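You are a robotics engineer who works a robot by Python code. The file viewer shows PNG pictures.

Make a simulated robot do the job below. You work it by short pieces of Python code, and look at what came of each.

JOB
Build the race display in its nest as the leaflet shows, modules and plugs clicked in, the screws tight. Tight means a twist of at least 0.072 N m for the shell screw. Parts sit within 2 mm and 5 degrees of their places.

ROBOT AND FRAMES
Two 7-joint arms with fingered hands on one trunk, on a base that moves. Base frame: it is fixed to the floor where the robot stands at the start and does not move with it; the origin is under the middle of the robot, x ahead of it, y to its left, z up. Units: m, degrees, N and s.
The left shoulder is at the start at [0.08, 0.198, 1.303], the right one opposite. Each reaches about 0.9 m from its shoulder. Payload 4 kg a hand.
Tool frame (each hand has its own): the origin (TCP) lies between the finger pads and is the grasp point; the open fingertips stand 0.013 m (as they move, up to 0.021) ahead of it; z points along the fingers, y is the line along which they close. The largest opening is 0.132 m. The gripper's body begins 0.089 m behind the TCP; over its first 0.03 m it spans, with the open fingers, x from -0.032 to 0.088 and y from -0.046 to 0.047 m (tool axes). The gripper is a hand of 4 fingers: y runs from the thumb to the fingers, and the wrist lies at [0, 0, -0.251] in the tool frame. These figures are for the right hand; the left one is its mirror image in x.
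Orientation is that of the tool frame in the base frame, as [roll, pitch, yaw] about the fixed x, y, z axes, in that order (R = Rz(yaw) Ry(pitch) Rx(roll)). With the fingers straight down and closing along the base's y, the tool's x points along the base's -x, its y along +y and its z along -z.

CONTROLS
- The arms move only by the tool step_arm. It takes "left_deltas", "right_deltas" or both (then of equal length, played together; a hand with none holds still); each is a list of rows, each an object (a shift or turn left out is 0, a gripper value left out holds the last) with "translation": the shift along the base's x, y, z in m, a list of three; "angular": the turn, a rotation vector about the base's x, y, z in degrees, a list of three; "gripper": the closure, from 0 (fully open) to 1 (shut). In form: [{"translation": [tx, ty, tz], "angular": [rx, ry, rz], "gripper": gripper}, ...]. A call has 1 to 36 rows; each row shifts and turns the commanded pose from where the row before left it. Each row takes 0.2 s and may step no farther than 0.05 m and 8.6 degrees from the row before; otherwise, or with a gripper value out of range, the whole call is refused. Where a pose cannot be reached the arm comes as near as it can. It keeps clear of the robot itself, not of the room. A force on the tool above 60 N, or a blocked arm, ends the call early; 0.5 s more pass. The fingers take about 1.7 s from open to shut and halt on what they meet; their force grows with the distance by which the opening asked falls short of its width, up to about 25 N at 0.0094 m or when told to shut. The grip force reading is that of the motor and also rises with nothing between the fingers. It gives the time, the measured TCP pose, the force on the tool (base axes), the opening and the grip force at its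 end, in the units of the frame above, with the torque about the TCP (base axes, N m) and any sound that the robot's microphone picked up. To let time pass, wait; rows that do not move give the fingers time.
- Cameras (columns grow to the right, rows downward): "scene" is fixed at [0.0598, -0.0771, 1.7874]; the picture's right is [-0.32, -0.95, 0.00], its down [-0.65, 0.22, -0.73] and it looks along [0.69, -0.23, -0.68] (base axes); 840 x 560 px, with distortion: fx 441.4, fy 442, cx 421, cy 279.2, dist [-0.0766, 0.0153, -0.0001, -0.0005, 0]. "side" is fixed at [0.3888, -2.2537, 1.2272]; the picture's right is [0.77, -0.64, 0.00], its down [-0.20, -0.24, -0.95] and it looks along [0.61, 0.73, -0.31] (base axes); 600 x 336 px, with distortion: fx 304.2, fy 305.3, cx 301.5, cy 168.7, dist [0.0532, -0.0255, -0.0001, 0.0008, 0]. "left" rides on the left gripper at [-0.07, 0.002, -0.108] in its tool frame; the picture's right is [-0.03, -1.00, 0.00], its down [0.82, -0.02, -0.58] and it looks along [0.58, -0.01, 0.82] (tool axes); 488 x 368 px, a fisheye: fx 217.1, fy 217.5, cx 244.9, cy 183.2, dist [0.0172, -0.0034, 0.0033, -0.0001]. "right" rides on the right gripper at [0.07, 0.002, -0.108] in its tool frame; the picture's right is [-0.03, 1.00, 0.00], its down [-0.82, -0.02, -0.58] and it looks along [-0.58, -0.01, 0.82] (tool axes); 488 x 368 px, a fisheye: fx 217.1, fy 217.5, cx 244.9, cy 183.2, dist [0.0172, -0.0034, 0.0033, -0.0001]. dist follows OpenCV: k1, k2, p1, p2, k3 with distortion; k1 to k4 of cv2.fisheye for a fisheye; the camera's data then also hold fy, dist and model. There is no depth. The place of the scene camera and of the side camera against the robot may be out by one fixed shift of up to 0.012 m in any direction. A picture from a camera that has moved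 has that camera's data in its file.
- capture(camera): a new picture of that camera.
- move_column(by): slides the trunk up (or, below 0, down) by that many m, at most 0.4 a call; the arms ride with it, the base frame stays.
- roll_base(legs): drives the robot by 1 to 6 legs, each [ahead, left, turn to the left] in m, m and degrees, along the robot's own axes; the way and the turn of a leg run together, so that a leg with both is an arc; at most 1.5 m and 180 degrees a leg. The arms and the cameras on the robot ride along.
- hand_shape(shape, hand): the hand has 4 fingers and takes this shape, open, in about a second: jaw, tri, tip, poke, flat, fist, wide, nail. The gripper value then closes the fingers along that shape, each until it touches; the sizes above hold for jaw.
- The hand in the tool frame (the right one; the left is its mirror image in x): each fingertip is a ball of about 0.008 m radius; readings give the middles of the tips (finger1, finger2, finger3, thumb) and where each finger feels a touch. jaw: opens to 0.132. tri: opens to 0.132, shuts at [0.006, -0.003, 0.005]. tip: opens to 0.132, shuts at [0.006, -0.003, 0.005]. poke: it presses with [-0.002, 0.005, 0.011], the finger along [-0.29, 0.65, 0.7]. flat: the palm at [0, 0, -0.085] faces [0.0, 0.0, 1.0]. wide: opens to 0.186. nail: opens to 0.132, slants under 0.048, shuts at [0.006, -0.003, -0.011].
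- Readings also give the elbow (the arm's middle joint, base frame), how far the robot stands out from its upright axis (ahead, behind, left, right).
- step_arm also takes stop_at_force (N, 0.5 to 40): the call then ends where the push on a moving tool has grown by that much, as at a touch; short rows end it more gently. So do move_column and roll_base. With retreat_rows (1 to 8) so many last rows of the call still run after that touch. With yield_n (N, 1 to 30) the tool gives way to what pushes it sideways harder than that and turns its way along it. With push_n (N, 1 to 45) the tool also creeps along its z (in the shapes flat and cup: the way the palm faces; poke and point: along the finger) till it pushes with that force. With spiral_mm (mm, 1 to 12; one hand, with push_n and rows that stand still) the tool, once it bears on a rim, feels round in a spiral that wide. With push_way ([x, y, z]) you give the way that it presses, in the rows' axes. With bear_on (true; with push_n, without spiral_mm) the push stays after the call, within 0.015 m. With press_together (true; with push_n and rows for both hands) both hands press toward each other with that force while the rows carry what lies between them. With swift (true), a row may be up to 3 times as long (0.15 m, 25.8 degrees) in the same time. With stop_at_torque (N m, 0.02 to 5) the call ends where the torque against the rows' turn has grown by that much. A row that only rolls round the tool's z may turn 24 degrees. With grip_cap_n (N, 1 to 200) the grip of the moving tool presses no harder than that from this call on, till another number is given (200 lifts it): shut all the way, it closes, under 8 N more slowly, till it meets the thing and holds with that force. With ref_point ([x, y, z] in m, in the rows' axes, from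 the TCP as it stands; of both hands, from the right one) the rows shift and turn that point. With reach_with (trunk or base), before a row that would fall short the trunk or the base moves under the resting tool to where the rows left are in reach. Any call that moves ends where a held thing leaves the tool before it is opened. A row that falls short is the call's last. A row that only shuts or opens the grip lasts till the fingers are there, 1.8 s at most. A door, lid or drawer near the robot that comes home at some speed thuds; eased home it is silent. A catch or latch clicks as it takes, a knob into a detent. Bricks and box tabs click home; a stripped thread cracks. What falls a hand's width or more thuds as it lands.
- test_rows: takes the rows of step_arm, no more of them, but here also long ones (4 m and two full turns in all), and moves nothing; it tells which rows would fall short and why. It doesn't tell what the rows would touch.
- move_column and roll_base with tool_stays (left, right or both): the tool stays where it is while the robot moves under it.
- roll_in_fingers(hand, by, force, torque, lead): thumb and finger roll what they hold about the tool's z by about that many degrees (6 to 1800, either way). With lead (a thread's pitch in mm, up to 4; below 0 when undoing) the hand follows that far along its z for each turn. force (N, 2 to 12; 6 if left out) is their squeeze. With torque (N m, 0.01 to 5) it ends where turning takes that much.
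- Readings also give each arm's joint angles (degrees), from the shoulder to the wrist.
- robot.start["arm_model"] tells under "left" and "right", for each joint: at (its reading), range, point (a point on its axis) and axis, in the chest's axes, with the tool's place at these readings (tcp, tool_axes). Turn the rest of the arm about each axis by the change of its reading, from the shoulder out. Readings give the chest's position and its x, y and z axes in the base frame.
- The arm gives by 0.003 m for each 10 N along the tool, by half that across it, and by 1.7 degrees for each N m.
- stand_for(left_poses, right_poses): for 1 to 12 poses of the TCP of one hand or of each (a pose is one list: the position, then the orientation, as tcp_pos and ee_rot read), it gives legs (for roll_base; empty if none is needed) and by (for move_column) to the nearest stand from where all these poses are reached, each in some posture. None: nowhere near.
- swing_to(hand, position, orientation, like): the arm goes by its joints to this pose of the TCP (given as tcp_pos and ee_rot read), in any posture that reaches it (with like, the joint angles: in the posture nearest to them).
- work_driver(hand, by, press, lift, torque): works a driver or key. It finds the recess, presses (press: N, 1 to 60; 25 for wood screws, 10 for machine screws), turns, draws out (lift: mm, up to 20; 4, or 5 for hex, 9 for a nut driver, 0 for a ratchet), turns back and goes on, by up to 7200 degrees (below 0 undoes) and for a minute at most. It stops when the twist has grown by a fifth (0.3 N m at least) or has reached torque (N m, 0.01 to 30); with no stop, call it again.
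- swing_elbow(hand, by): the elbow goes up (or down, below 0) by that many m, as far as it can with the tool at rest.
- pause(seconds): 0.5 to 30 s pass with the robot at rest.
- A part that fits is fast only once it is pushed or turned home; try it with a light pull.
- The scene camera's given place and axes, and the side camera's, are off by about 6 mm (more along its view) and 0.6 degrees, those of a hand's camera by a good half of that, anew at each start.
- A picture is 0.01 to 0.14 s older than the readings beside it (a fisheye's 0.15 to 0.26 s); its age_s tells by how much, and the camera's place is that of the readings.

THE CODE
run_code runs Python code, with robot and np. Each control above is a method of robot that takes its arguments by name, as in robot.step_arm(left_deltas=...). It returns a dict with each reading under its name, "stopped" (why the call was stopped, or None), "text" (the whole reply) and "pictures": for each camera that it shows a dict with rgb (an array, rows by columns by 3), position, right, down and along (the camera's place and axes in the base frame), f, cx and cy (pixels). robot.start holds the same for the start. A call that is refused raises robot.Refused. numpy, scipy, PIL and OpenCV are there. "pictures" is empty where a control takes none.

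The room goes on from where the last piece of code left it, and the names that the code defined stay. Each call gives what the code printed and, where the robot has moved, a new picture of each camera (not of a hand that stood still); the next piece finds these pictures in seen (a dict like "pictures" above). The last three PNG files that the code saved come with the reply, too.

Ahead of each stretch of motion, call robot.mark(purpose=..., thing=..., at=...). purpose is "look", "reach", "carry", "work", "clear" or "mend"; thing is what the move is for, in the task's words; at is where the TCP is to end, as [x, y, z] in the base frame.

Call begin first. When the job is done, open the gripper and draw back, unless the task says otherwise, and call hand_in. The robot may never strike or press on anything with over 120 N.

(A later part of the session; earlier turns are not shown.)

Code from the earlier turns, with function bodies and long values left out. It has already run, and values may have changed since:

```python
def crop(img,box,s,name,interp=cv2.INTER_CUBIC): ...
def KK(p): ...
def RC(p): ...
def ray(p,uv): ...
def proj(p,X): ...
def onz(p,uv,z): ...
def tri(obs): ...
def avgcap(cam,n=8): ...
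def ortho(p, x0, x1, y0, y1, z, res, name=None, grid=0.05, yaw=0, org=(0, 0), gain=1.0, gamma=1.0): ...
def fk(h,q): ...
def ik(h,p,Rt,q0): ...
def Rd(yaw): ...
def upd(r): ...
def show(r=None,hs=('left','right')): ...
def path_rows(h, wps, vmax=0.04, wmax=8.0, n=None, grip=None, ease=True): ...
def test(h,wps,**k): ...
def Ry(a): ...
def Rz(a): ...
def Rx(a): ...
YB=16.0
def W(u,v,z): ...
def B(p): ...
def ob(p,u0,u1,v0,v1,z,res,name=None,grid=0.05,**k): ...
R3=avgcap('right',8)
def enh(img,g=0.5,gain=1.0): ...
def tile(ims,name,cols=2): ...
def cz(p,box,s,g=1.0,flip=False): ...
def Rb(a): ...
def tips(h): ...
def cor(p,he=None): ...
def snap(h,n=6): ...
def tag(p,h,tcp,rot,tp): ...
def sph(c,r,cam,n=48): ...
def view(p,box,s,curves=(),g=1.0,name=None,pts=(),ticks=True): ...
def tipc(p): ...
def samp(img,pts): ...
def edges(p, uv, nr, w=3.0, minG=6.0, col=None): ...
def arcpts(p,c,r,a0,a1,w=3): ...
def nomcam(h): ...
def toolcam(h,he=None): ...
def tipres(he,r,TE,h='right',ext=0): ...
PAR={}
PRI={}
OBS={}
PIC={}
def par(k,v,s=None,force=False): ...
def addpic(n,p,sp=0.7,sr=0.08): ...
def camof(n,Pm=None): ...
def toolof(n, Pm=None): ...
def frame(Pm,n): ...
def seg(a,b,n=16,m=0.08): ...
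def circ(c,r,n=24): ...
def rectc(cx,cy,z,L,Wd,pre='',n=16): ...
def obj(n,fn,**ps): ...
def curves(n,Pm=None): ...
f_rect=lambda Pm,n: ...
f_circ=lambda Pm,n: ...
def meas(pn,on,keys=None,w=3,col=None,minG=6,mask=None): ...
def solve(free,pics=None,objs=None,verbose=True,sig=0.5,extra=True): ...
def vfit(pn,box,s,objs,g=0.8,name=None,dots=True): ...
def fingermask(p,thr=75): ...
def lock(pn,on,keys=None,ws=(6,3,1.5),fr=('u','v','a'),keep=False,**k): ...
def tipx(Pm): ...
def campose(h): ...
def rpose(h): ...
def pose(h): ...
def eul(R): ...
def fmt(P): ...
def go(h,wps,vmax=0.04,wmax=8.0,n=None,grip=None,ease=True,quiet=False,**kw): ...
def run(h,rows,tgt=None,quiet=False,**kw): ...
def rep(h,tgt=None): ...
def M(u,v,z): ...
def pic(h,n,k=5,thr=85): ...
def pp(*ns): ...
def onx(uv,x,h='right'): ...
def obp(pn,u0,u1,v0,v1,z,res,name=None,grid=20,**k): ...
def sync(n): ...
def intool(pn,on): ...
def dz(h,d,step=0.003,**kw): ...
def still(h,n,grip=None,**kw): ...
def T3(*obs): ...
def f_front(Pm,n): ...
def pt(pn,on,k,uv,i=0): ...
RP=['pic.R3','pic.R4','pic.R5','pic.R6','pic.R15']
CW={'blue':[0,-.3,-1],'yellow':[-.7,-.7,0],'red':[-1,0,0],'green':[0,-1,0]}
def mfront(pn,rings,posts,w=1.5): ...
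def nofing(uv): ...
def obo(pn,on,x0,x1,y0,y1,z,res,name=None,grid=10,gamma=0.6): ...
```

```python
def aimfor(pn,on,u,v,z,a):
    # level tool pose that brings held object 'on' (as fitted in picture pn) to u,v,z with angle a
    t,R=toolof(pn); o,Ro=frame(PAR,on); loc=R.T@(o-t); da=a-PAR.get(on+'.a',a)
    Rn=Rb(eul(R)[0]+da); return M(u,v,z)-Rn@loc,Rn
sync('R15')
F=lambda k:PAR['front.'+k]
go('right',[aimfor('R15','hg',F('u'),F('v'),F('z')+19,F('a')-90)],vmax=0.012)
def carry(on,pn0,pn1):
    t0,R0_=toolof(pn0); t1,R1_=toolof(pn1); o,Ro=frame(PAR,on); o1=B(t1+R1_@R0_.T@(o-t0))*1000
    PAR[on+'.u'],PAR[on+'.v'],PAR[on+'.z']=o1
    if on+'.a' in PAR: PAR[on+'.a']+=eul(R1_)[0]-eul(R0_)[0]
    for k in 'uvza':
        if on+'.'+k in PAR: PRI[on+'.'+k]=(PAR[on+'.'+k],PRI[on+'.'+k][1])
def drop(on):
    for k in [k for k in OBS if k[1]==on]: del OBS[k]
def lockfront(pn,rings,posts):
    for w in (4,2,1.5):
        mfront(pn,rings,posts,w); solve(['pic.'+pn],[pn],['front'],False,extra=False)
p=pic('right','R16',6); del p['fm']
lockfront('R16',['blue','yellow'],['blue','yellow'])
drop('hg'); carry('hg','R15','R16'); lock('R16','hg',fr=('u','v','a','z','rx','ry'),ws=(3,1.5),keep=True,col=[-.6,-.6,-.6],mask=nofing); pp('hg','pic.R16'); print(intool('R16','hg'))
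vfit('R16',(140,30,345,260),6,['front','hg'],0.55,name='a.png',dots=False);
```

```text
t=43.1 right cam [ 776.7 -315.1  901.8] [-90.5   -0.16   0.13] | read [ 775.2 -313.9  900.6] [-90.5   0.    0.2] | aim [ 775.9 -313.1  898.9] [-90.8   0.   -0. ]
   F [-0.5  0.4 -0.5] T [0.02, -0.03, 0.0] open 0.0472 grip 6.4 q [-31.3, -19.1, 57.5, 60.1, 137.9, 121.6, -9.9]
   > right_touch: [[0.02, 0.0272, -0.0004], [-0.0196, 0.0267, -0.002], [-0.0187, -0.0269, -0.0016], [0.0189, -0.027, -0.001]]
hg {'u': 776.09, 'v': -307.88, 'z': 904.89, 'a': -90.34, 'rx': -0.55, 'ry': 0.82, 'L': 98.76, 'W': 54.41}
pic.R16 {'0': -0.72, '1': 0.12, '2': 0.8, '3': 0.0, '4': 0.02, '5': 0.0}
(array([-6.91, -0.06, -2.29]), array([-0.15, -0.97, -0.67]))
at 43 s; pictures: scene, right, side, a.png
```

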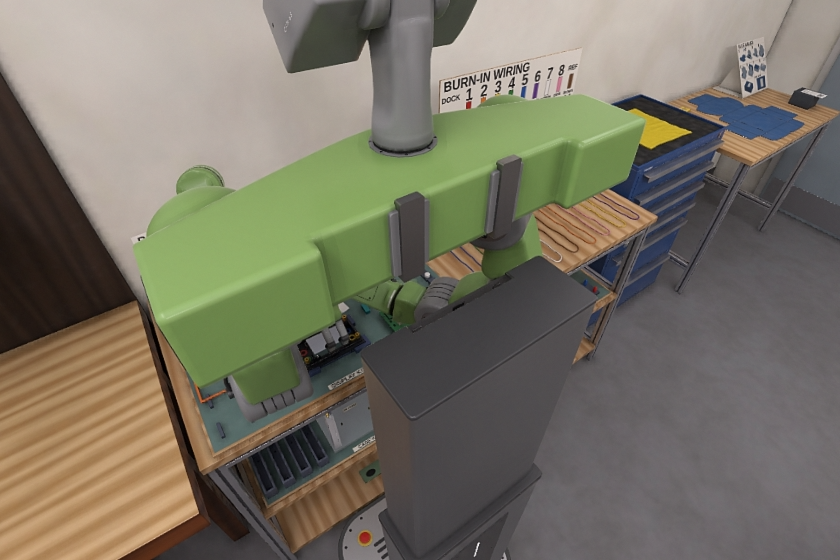

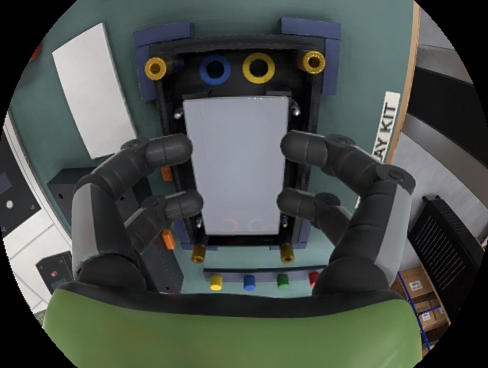

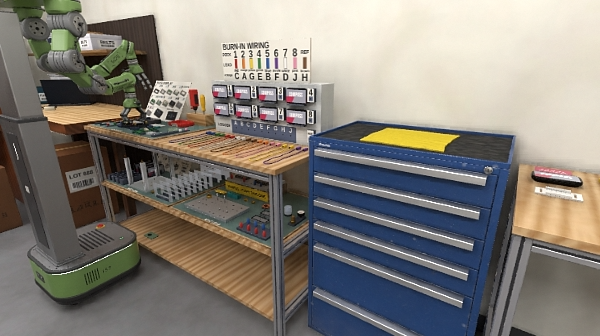

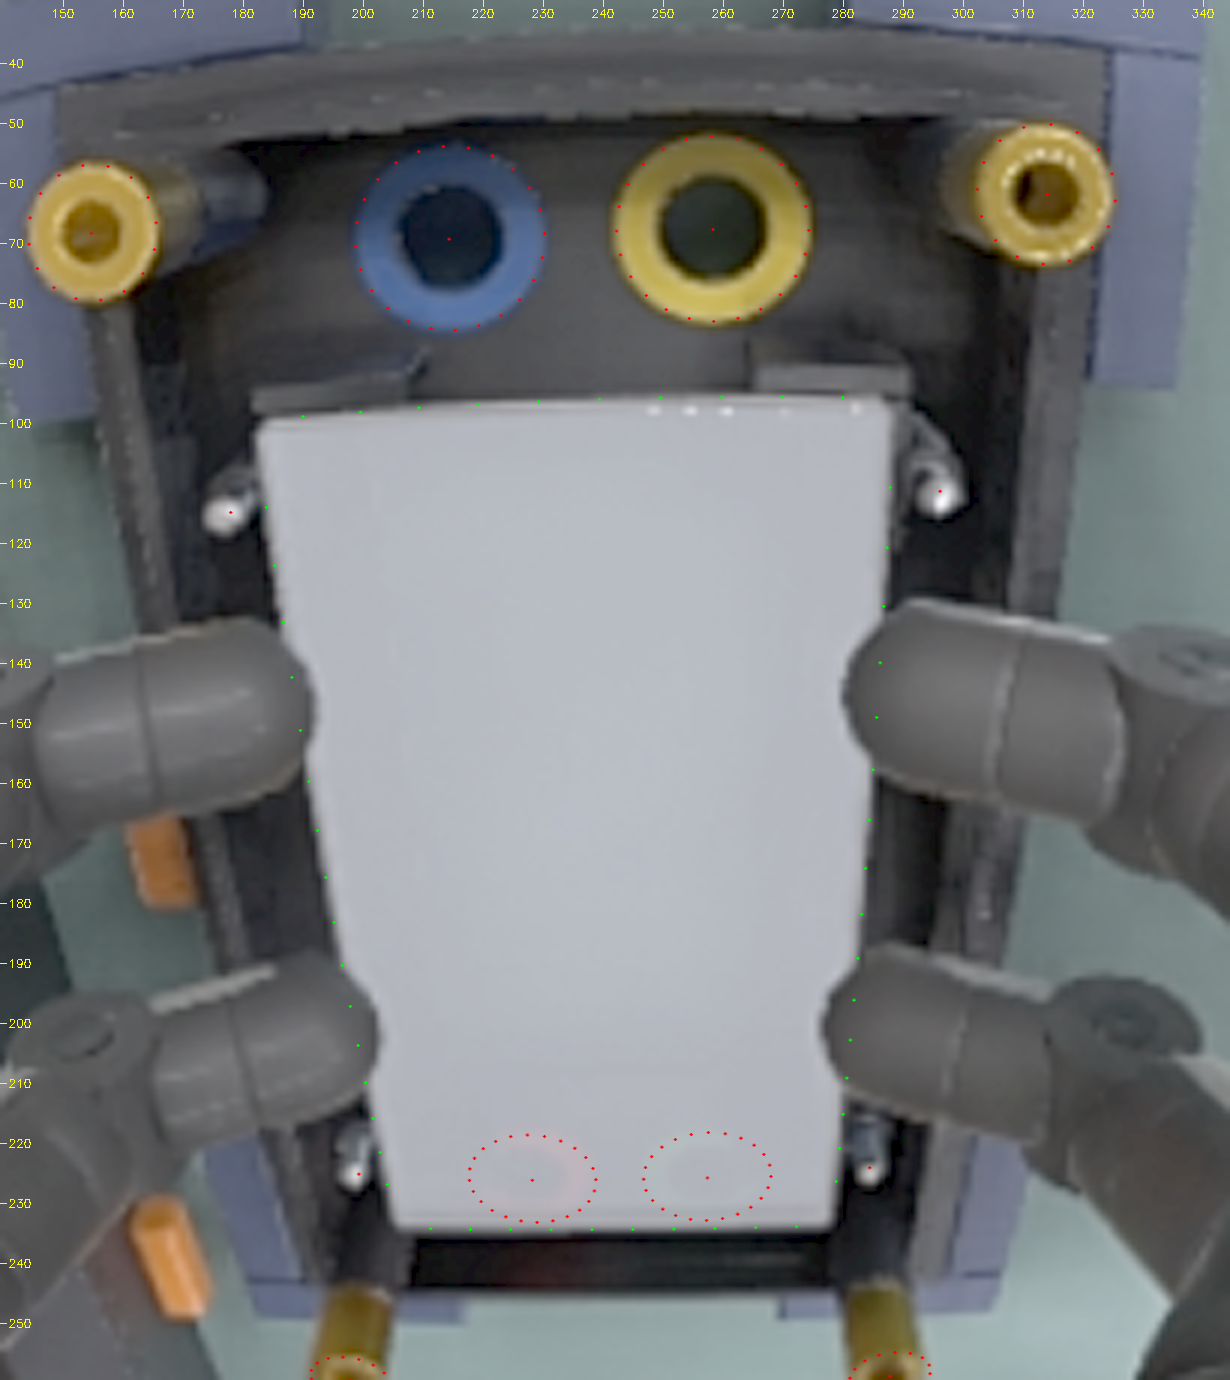

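```python
def blob(pn,uv,r=3,ch=(1,1,1),dark=False,pw=2):
    f=PIC[pn]['f32']@np.array(ch,float); f=-f if dark else f; c=np.array(uv,float)
    yy,xx=np.mgrid[:368,:488]
    for i in range(6):
        m=(xx-c[0])**2+(yy-c[1])**2<=r*r; w=f[m]-np.percentile(f[m],30); w=np.clip(w,0,None)**pw; c=np.array([(xx[m]*w).sum(),(yy[m]*w).sum()])/w.sum()
    return c
def pins(pn,names,r=3.5):
    C=curves('front'); q=camof(pn)
    for c in names: pt(pn,'front','n_'+c,blob(pn,proj(q,C['n_'+c])[0],r,pw=1))
mfront('R16',['blue','yellow'],['blue','yellow','red','green']); pins('R16',['blue','yellow'],4.5); pins('R16',['red','green'],3)
RP.append('pic.R16')
def big(extra=(),objs=None):
    solve(['he.right','glass','lcd','pink','white','tipr','tipe','front']+list(extra)+RP,pics=[k[4:] for k in RP],objs=objs or ['glass','lcd','pink','white','front']+list(extra),verbose=False)
big(); pp('he.right','front','pic.R15','pic.R16','glass')
def held(on,pn0,pn,**k):
    drop(on); carry(on,pn0,pn); lock(pn,on,fr=('u','v','a','z','rx','ry'),ws=(3,1.5),keep=True,**k)
    o,R=frame(PAR,'front'); oh,Rh=frame(PAR,on)
    print(on,'in nest frame',np.round((oh-o)@R*1000,2),'a',round(PAR[on+'.a']-F('a'),2),'tilt',round(PAR[on+'.rx'],1),round(PAR[on+'.ry'],1),'in tool',intool(pn,on)[0])
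held('hg','R16','R16',col=[-.6,-.6,-.6],mask=nofing)
sync('R16')
go('right',[aimfor('R16','hg',F('u'),F('v'),F('z')+16.5,F('a')-90)],vmax=0.004)
p=pic('right','R17',6); del p['fm']
lockfront('R17',['blue','yellow'],['blue','yellow']); mfront('R17',['blue','yellow'],['blue','yellow','red','green']); solve(['pic.R17'],['R17'],['front'],False,extra=False)
held('hg','R16','R17',col=[-.6,-.6,-.6],mask=nofing)
tile([vfit('R17',(160,80,310,130),9,[],0.55),vfit('R17',(160,205,310,275),9,['front'],0.55,dots=False)],'a.png',1)
```

```text
he.right {'0': 4.18, '1': 4.2, '2': -0.05, '3': -0.05, '4': -0.19, '5': -0.05}
front {'u': 776.08, 'v': -306.24, 'z': 881.57, 'a': -0.55, 'rx_': 12.75, 'ry_': 63.36, 'ro': 9.29, 'ri': 5.3, 'px': 36.08, 'py': 69.81, 'pz': 31.62, 'pr': 5.4, 'ph': 2.2, 'nx': 32.13, 'ny': 42.02, 'nz': 19.59}
pic.R15 {'0': -0.07, '1': 0.09, '2': -0.16, '3': 0.0, '4': -0.0, '5': -0.0}
pic.R16 {'0': -0.44, '1': 0.12, '2': 0.44, '3': 0.01, '4': 0.01, '5': -0.0}
glass {'u': 973.53, 'v': -638.04, 'z': 871.32, 'a': -111.35, 'L': 98.62, 'W': 54.33}
hg in nest frame [ 0.3  -1.7  22.93] a -89.81 tilt -0.5 0.8 in tool [-6.93 -0.03 -2.27]
t=44.1 right cam [ 778.3 -312.1  896.2] [-90.97  -0.21   0.19] | read [ 777.1 -312.8  896. ] [-90.9  -0.1   0.2] | aim [ 776.  -313.2  895.8] [-90.69  -0.    -0.  ]
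   F [-0.6 -0.   0.1] T [0.0, -0.01, 0.01] open 0.0472 grip 5.8 q [-31.4, -18.2, 56.2, 59.7, 138.6, 120.4, -8.6]
   > right_touch: [[0.0201, 0.0271, -0.0017], [-0.02, 0.0263, -0.0016], [-0.0187, -0.0272, -0.0013], [0.0186, -0.027, -0.0012]]
hg in nest frame [ 0.25  0.02 17.31] a -90.34 tilt -0.5 0.7 in tool [-6.91 -0.04 -2.29]
at 44 s; pictures: scene, right, side, a.png
```

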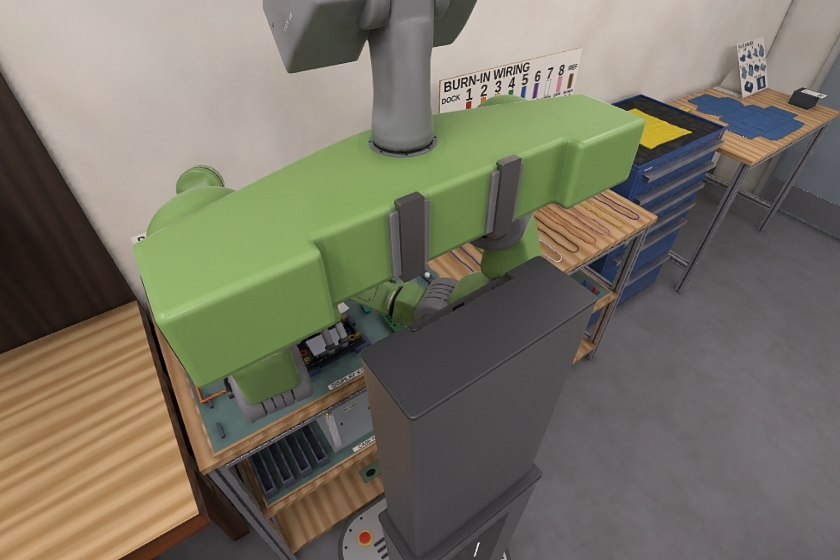

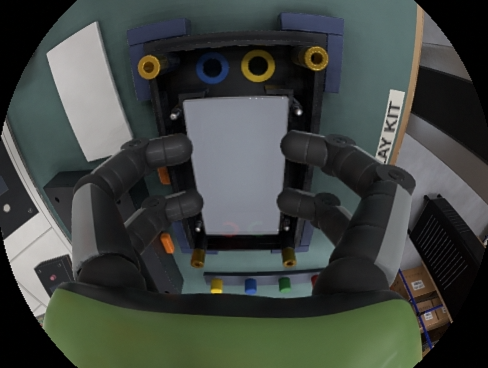

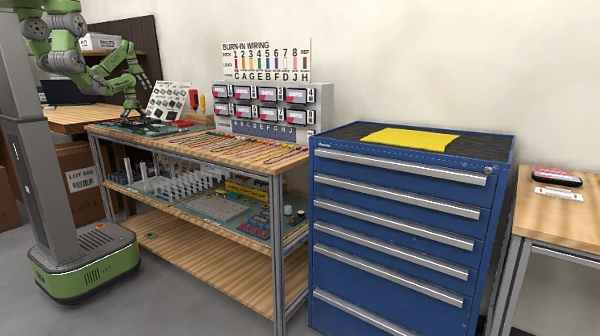

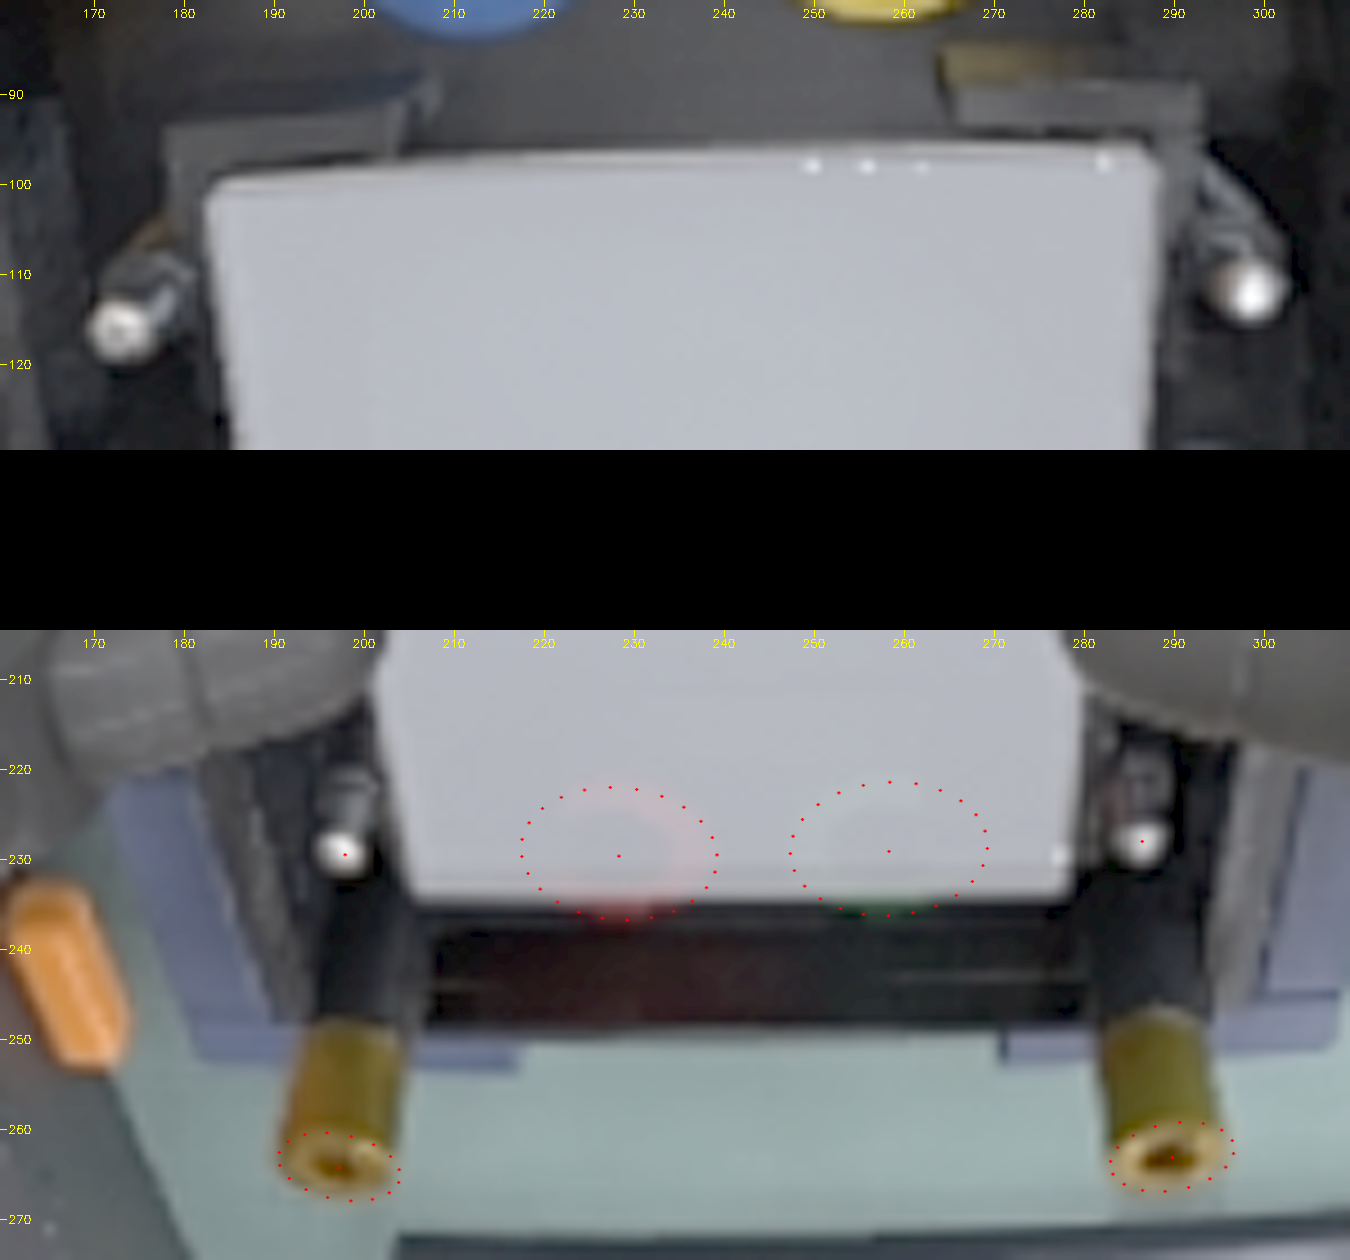

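```python
def rel(h,du=0,dv=0,dz_=0,da=0,n=1,grip=None):
    rows=[]
    for i in range(n):
        w={'translation':(M(du,dv,dz_)/n).tolist(),'angular':[0,0,da/n]}
        if grip is not None: w['gripper']=grip
        rows.append(w)
    return rows
def nestpic(n,h='right',rings=('blue','yellow'),posts=('blue','yellow','red','green'),k=5):
    p=addpic(n,snap(h,k),1.3,0.1)
    lockfront(n,rings,posts[:2]); mfront(n,rings,posts); solve(['pic.'+n],[n],['front'],False,extra=False); sync(n); return p
run('right',rel('right',-0.3,0,-1.5,0.25)+rel('right',dz_=-5.5,n=4),stop_at_force=1.5)
nestpic('R18'); held('hg','R17','R18',col=[-.6,-.6,-.6],mask=nofing)
tile([vfit('R18',(160,80,310,130),9,[],0.55),vfit('R18',(160,205,310,275),9,[],0.55,dots=False)],'a.png',1)
```

```text
t=45.4 right cam [ 775.9 -313.   888.8] [-90.94  -0.24   0.05] | read [ 775.3 -311.5  888. ] [-90.8  -0.1   0.1]
   F [-0.4 -0.3  0.2] T [0.0, -0.02, 0.0] open 0.0472 grip 5.8 q [-31.6, -17.9, 55.0, 59.6, 139.4, 119.1, -7.6]
   > right_touch: [[0.0197, 0.0271, -0.0023], [-0.0196, 0.027, -0.0024], [-0.0197, -0.027, -0.002], [0.0189, -0.027, -0.0009]]
hg in nest frame [-0.24  0.5  10.41] a -90.21 tilt -0.7 0.7 in tool [-6.94 -0.08 -2.19]
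at 45 s; pictures: scene, right, side, a.png
```

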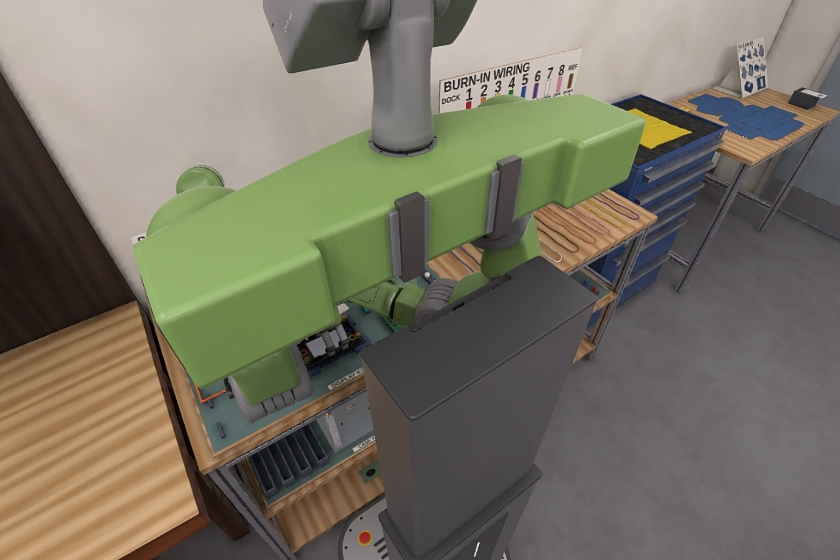

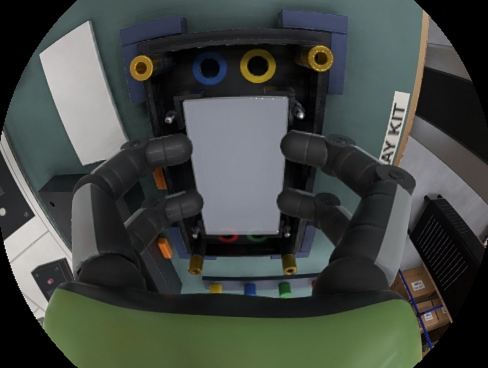

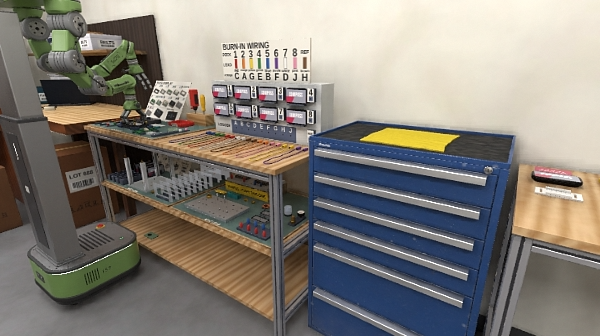

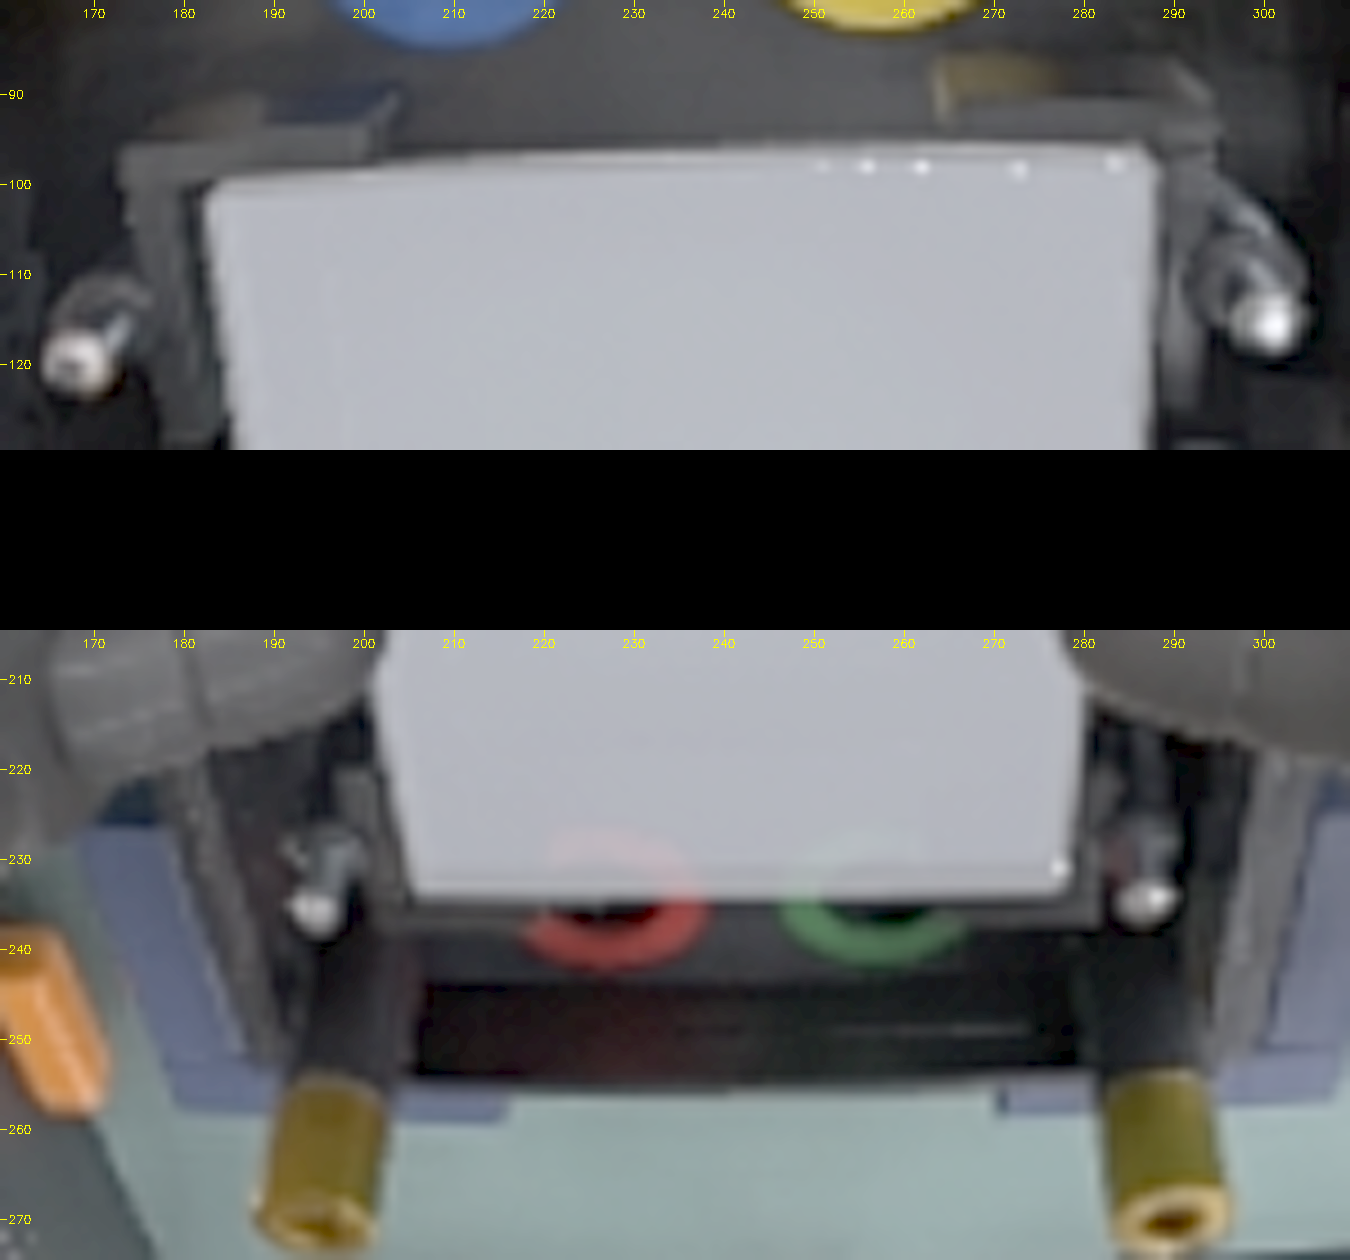

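```python
run('right',rel('right',0.2,-0.3,-7.0,0.1,n=4),stop_at_force=1.5)
nestpic('R19'); held('hg','R18','R19',col=[-.6,-.6,-.6],mask=nofing)
vfit('R19',(120,40,360,280),5,[],0.55,name='a.png');
```

```text
t=46.5 right cam [ 774.1 -312.4  886.7] [-90.67  -0.28   0.13] | read [ 774.9 -312.5  886.2] [-90.7  -0.3   0.1]
   F [-0.6 -0.2 -1. ] T [-0.03, -0.03, 0.03] open 0.0469 grip 6.1 q [-31.7, -17.8, 54.6, 59.6, 139.6, 118.6, -7.6]
   > right_touch: [[0.0203, 0.0269, -0.0023], [-0.02, 0.0273, -0.0017], [-0.0188, -0.0275, -0.0017], [0.0191, -0.0279, -0.0019]]
   > stopped in row 3 (right hand): the force on the tool changed by as much as was asked; the commanded pose now lies on the row's line, as far along as the tool got
hg in nest frame [-0.4   0.18  7.41] a -90.07 tilt -0.7 0.6 in tool [-6.93 -0.04 -2.29]
at 47 s; pictures: scene, side, a.png
```

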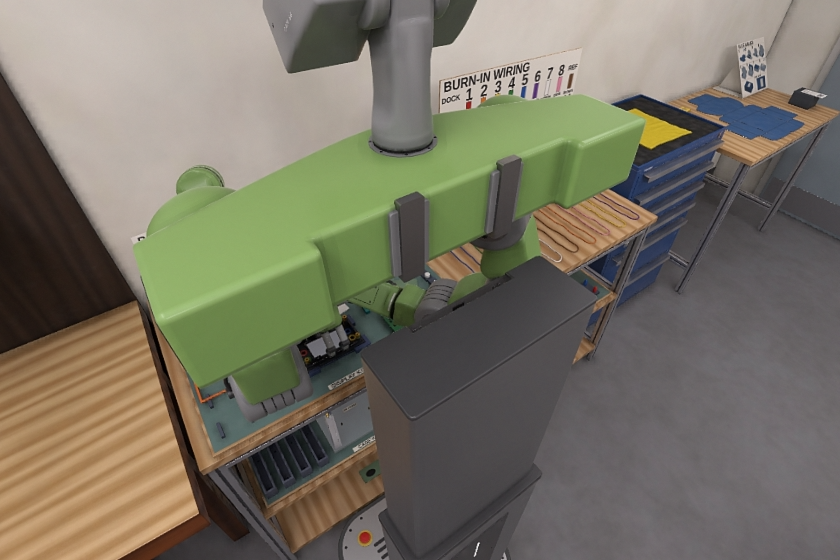

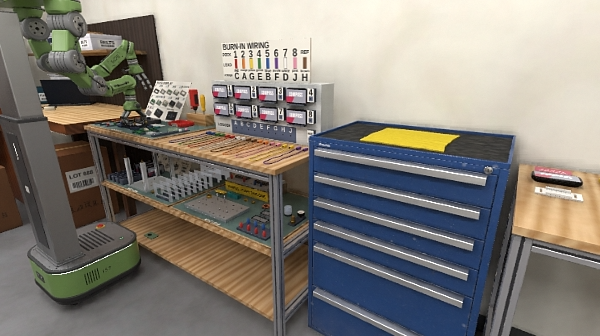

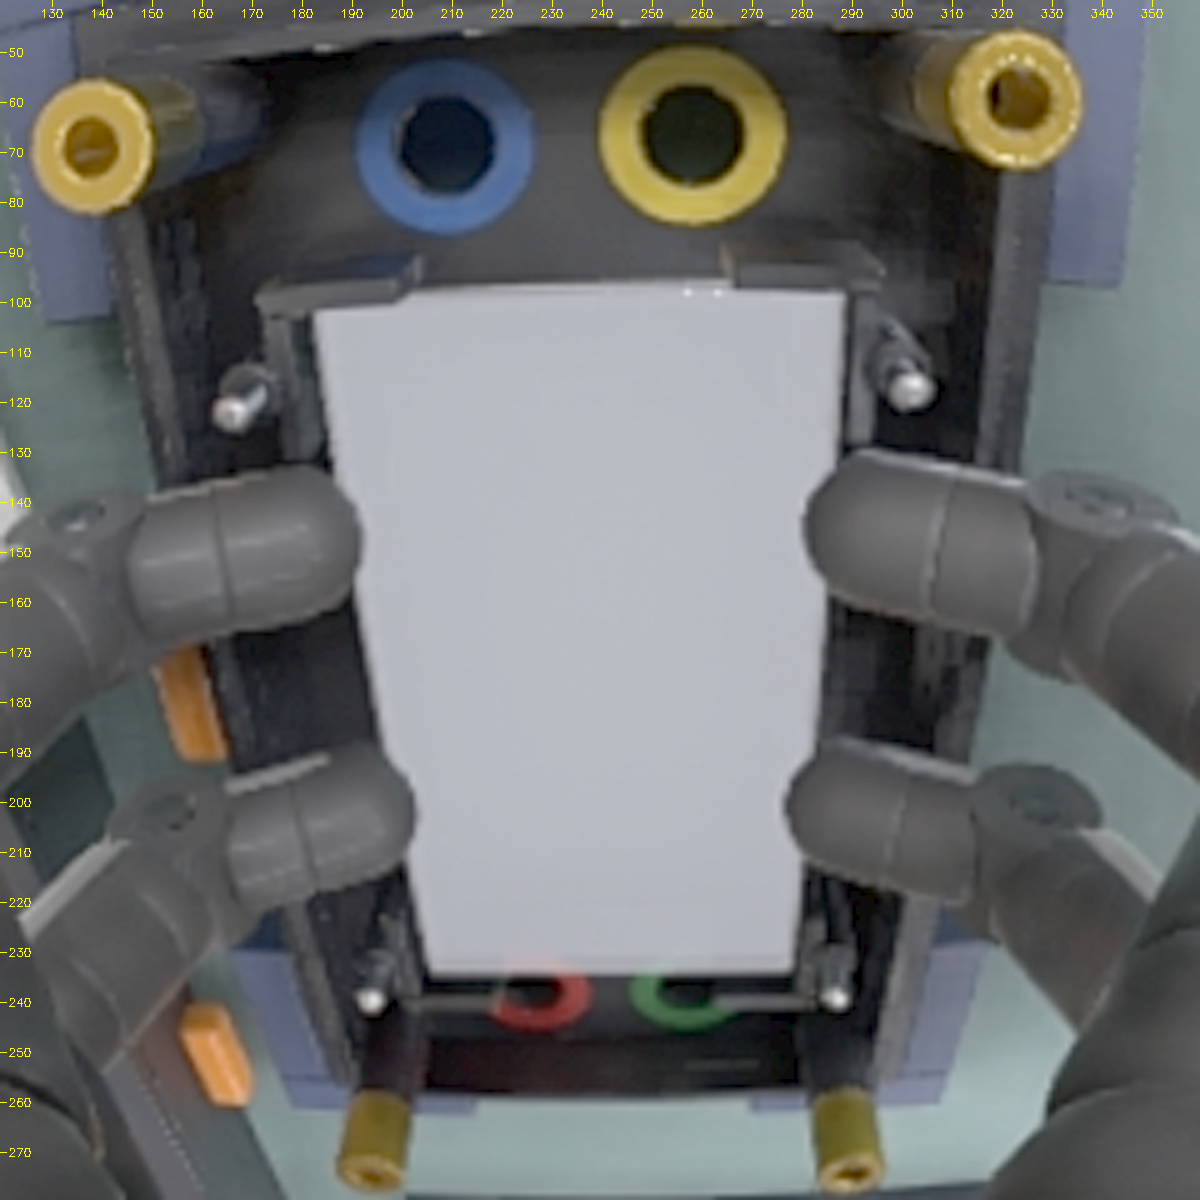

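```python
run('right',rel('right',0.3,0,-4.5,0,n=3),stop_at_force=2.5)
nestpic('R20'); 
o,R=frame(PAR,'front'); print(np.round((toolof('R20')[0]-o)@R*1000,2),np.round((toolof('R19')[0]-o)@R*1000,2))
```

```text
t=47.6 right cam [ 776.8 -312.4  886.5] [-90.77  -0.29   0.18] | read [ 776.1 -311.6  885.8] [-90.7  -0.3   0.2]
   F [-0.2  0.1  0.7] T [0.01, -0.03, 0.0] open 0.0469 grip 6.0 q [-31.6, -17.5, 54.5, 59.4, 139.6, 118.6, -7.7]
   > right_touch: [[0.0204, 0.0269, -0.0023], [-0.0198, 0.0268, -0.0021], [-0.0186, -0.026, -0.0026], [0.0195, -0.0283, -0.0012]]
   > stopped in row 3 (right hand): the force on the tool changed by as much as was asked; the commanded pose now lies on the row's line, as far along as the tool got
[ 0.18 -6.63  5.09] [-0.46 -6.76  5.15]
at 48 s; pictures: scene, side
```

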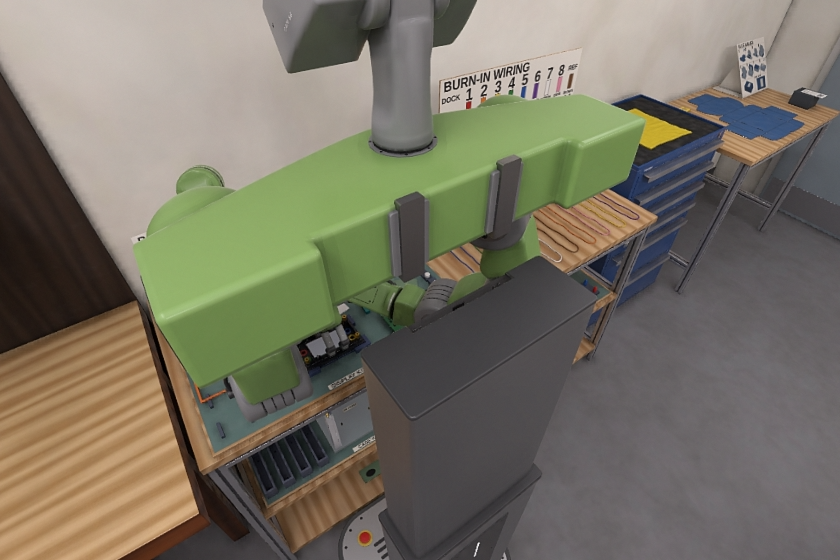

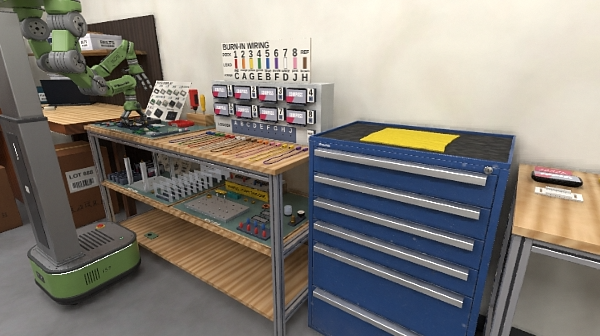

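```python
robot.mark(purpose='clear',thing='glass (step 2)',at=W(0.776,-0.315,0.925).tolist())
run('right',rel('right',dz_=1.5,grip=0.595)+rel('right',dz_=1.0)+rel('right',dz_=3)+rel('right',dz_=35,n=2),grip_cap_n=200)
print(tips('right'))
nestpic('R21',k=6)
obj('pg',f_rect,u=F('u'),v=F('v'),z=F('z')+1,a=F('a')-90,rx=(0,3),ry=(0,3),L=(PAR['glass.L'],0.01),W=(PAR['glass.W'],0.01))
vfit('R21',(140,20,340,250),6,['pg'],0.55,name='a.png');
```

```text
t=48.9 right cam [ 777.3 -311.8  926.8] [-90.65  -0.23   0.25] | read [ 775.9 -311.1  927.6] [-90.6  -0.1   0.3]
   F [ 0.8 -0.4  0.1] T [-0.03, 0.02, 0.0] open 0.0539 grip 0.1 q [-31.6, -19.8, 61.0, 60.6, 134.8, 126.8, -12.5]
[[ 0.0175  0.0341 -0.0061]
 [-0.018   0.0351 -0.007 ]
 [-0.0177 -0.0351 -0.0069]
 [ 0.0178 -0.0339 -0.007 ]]
at 49 s; pictures: scene, right, side, a.png
```

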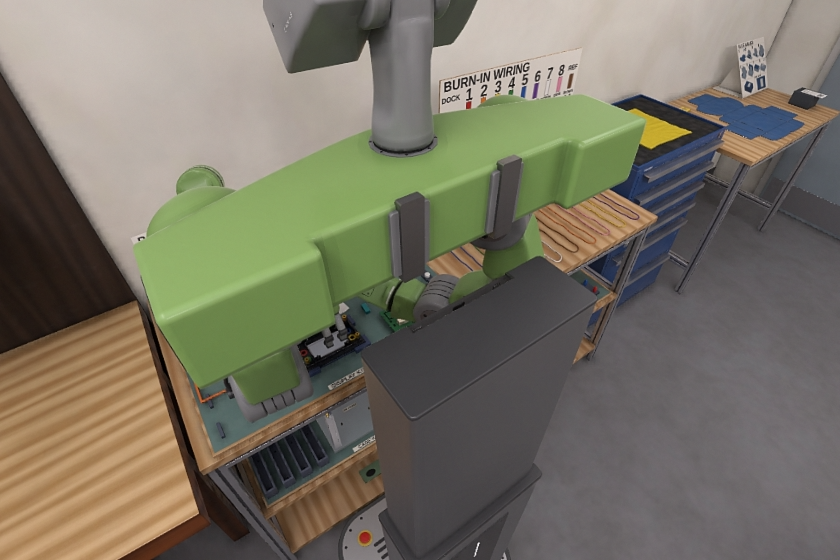

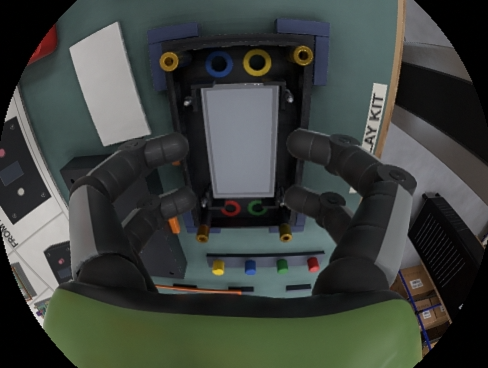

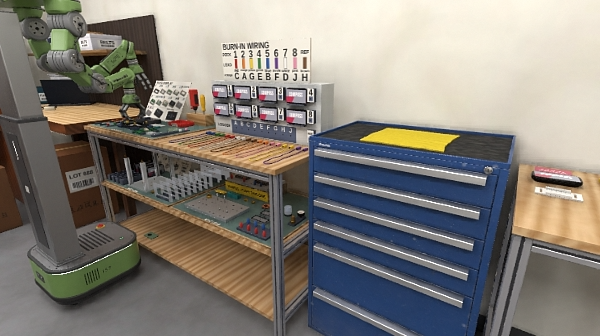

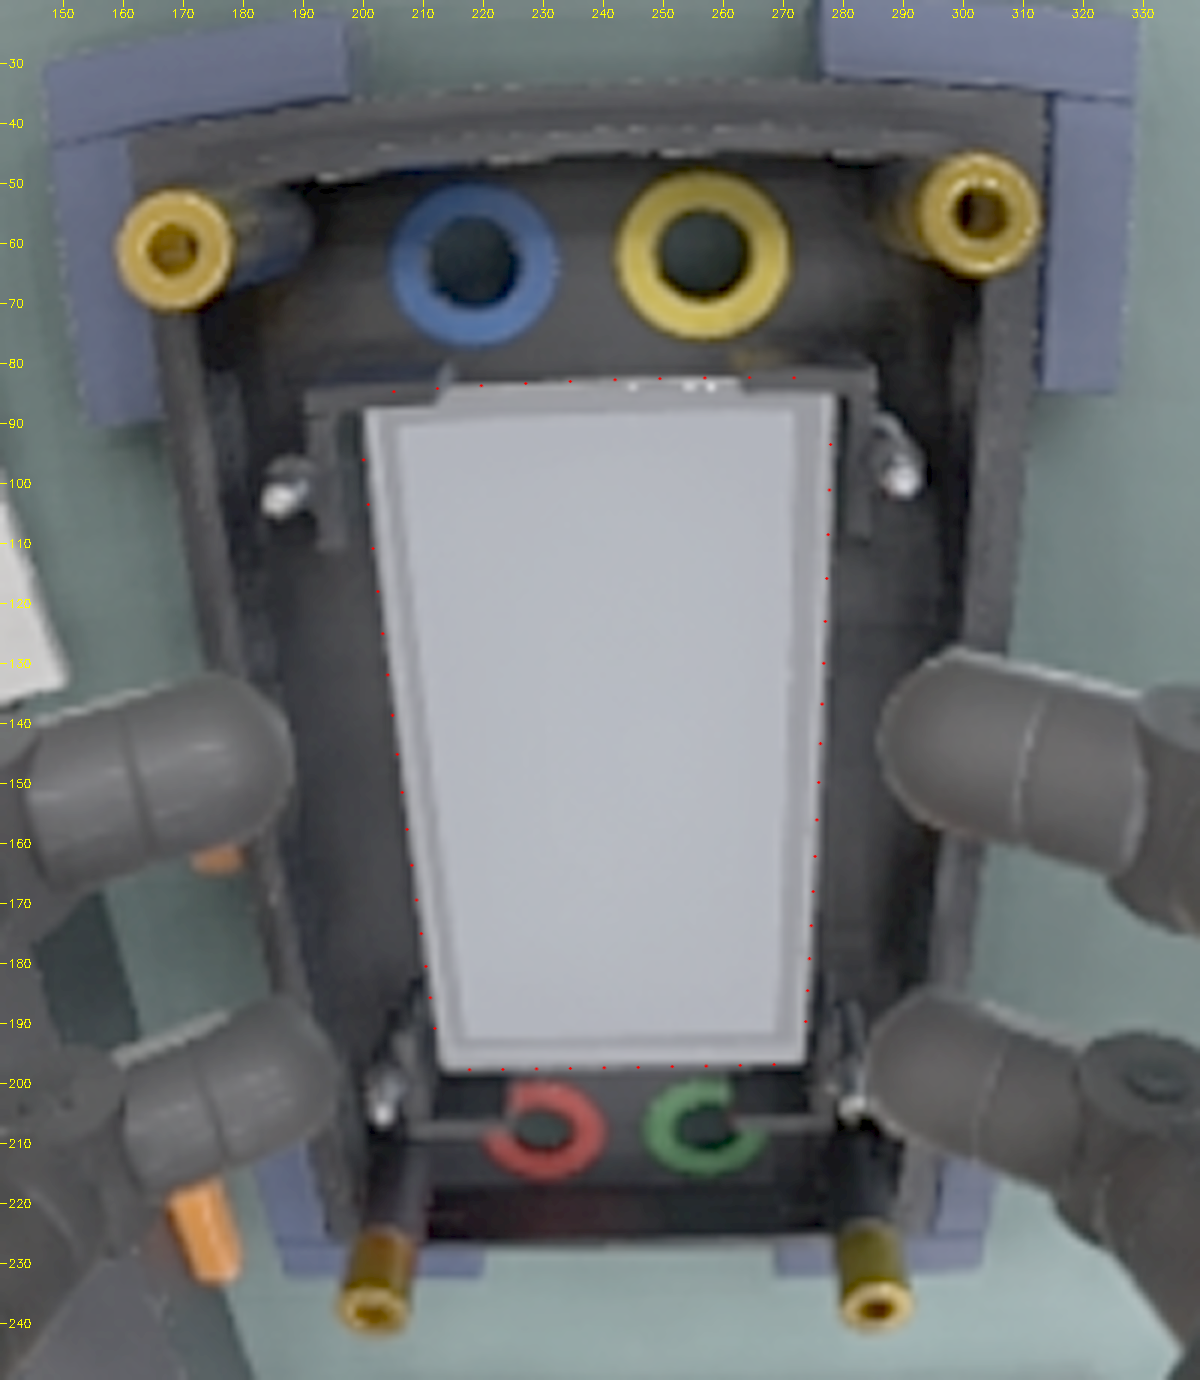

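```python
for k in PRI:
    if k.startswith('pic.R') and k[-1] in '012': PRI[k]=(0,1.3)
mfront('R21',['blue','yellow','red','green'],['blue','yellow','red','green']); pins('R21',['blue','yellow'],4); RP.append('pic.R21')
big(); pp('he.right','front','lcd','glass'); sync('R21')
robot.mark(purpose='reach',thing='LCD (step 3)',at=W(0.853,-0.582,0.871).tolist())
o,_=frame(PAR,'lcd'); Rt=Rb(PAR['lcd.a'])
go('right',[(M(790,-370,940),Rb(-97)),(M(848,-560,925),Rb(-118)),([o[0],o[1],0.893],Rt)],grip=0.593)
def objpic(n,on,h='right',k=4,thr=85,**kw):
    p=addpic(n,snap(h,k),1.5,0.1); fingermask(p,thr)
    lock(n,on,**kw); solve(['pic.'+n],[n],[on],False,extra=False); sync(n); print(on,'in tool',intool(n,on)); return p
objpic('R22','lcd',col=[-.6,-.8,0],minG=4); print(tips('right'))
vfit('R22',(140,60,340,250),5,['lcd'],0.8,name='a.png');
```

```text
he.right {'0': 4.25, '1': 4.25, '2': -0.12, '3': -0.03, '4': -0.23, '5': -0.03}
front {'u': 776.24, 'v': -305.95, 'z': 881.9, 'a': -0.54, 'rx_': 12.83, 'ry_': 63.41, 'ro': 9.35, 'ri': 5.3, 'px': 36.18, 'py': 69.91, 'pz': 32.26, 'pr': 5.41, 'ph': 2.2, 'nx': 32.23, 'ny': 41.98, 'nz': 20.19}
lcd {'u': 853.6, 'v': -582.19, 'z': 874.0, 'a': -120.68, 'L': 98.43, 'W': 53.01}
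glass {'u': 973.52, 'v': -638.11, 'z': 871.48, 'a': -111.37, 'L': 98.56, 'W': 54.31}
t=51.9 right cam [ 853.5 -581.1  895.8] [-120.64    0.34   -0.32] | read [ 853.7 -581.4  894.4] [-120.5    0.3   -0.4] | aim [ 853.6 -582.2  893. ] [-120.68    0.     -0.  ]
   F [-0.1 -0.3  1. ] T [-0.03, 0.01, -0.02] open 0.0543 grip 0.0 q [9.8, -11.7, 53.2, 55.5, 139.7, 119.8, -19.7]
lcd in tool (array([-1.4 , -2.22, 20.96]), array([0.06, 0.31, 0.34]))
[[ 0.0175  0.0341 -0.0061]
 [-0.018   0.0351 -0.007 ]
 [-0.0177 -0.0351 -0.0069]
 [ 0.0178 -0.0339 -0.007 ]]
at 52 s; pictures: scene, right, side, a.png
```

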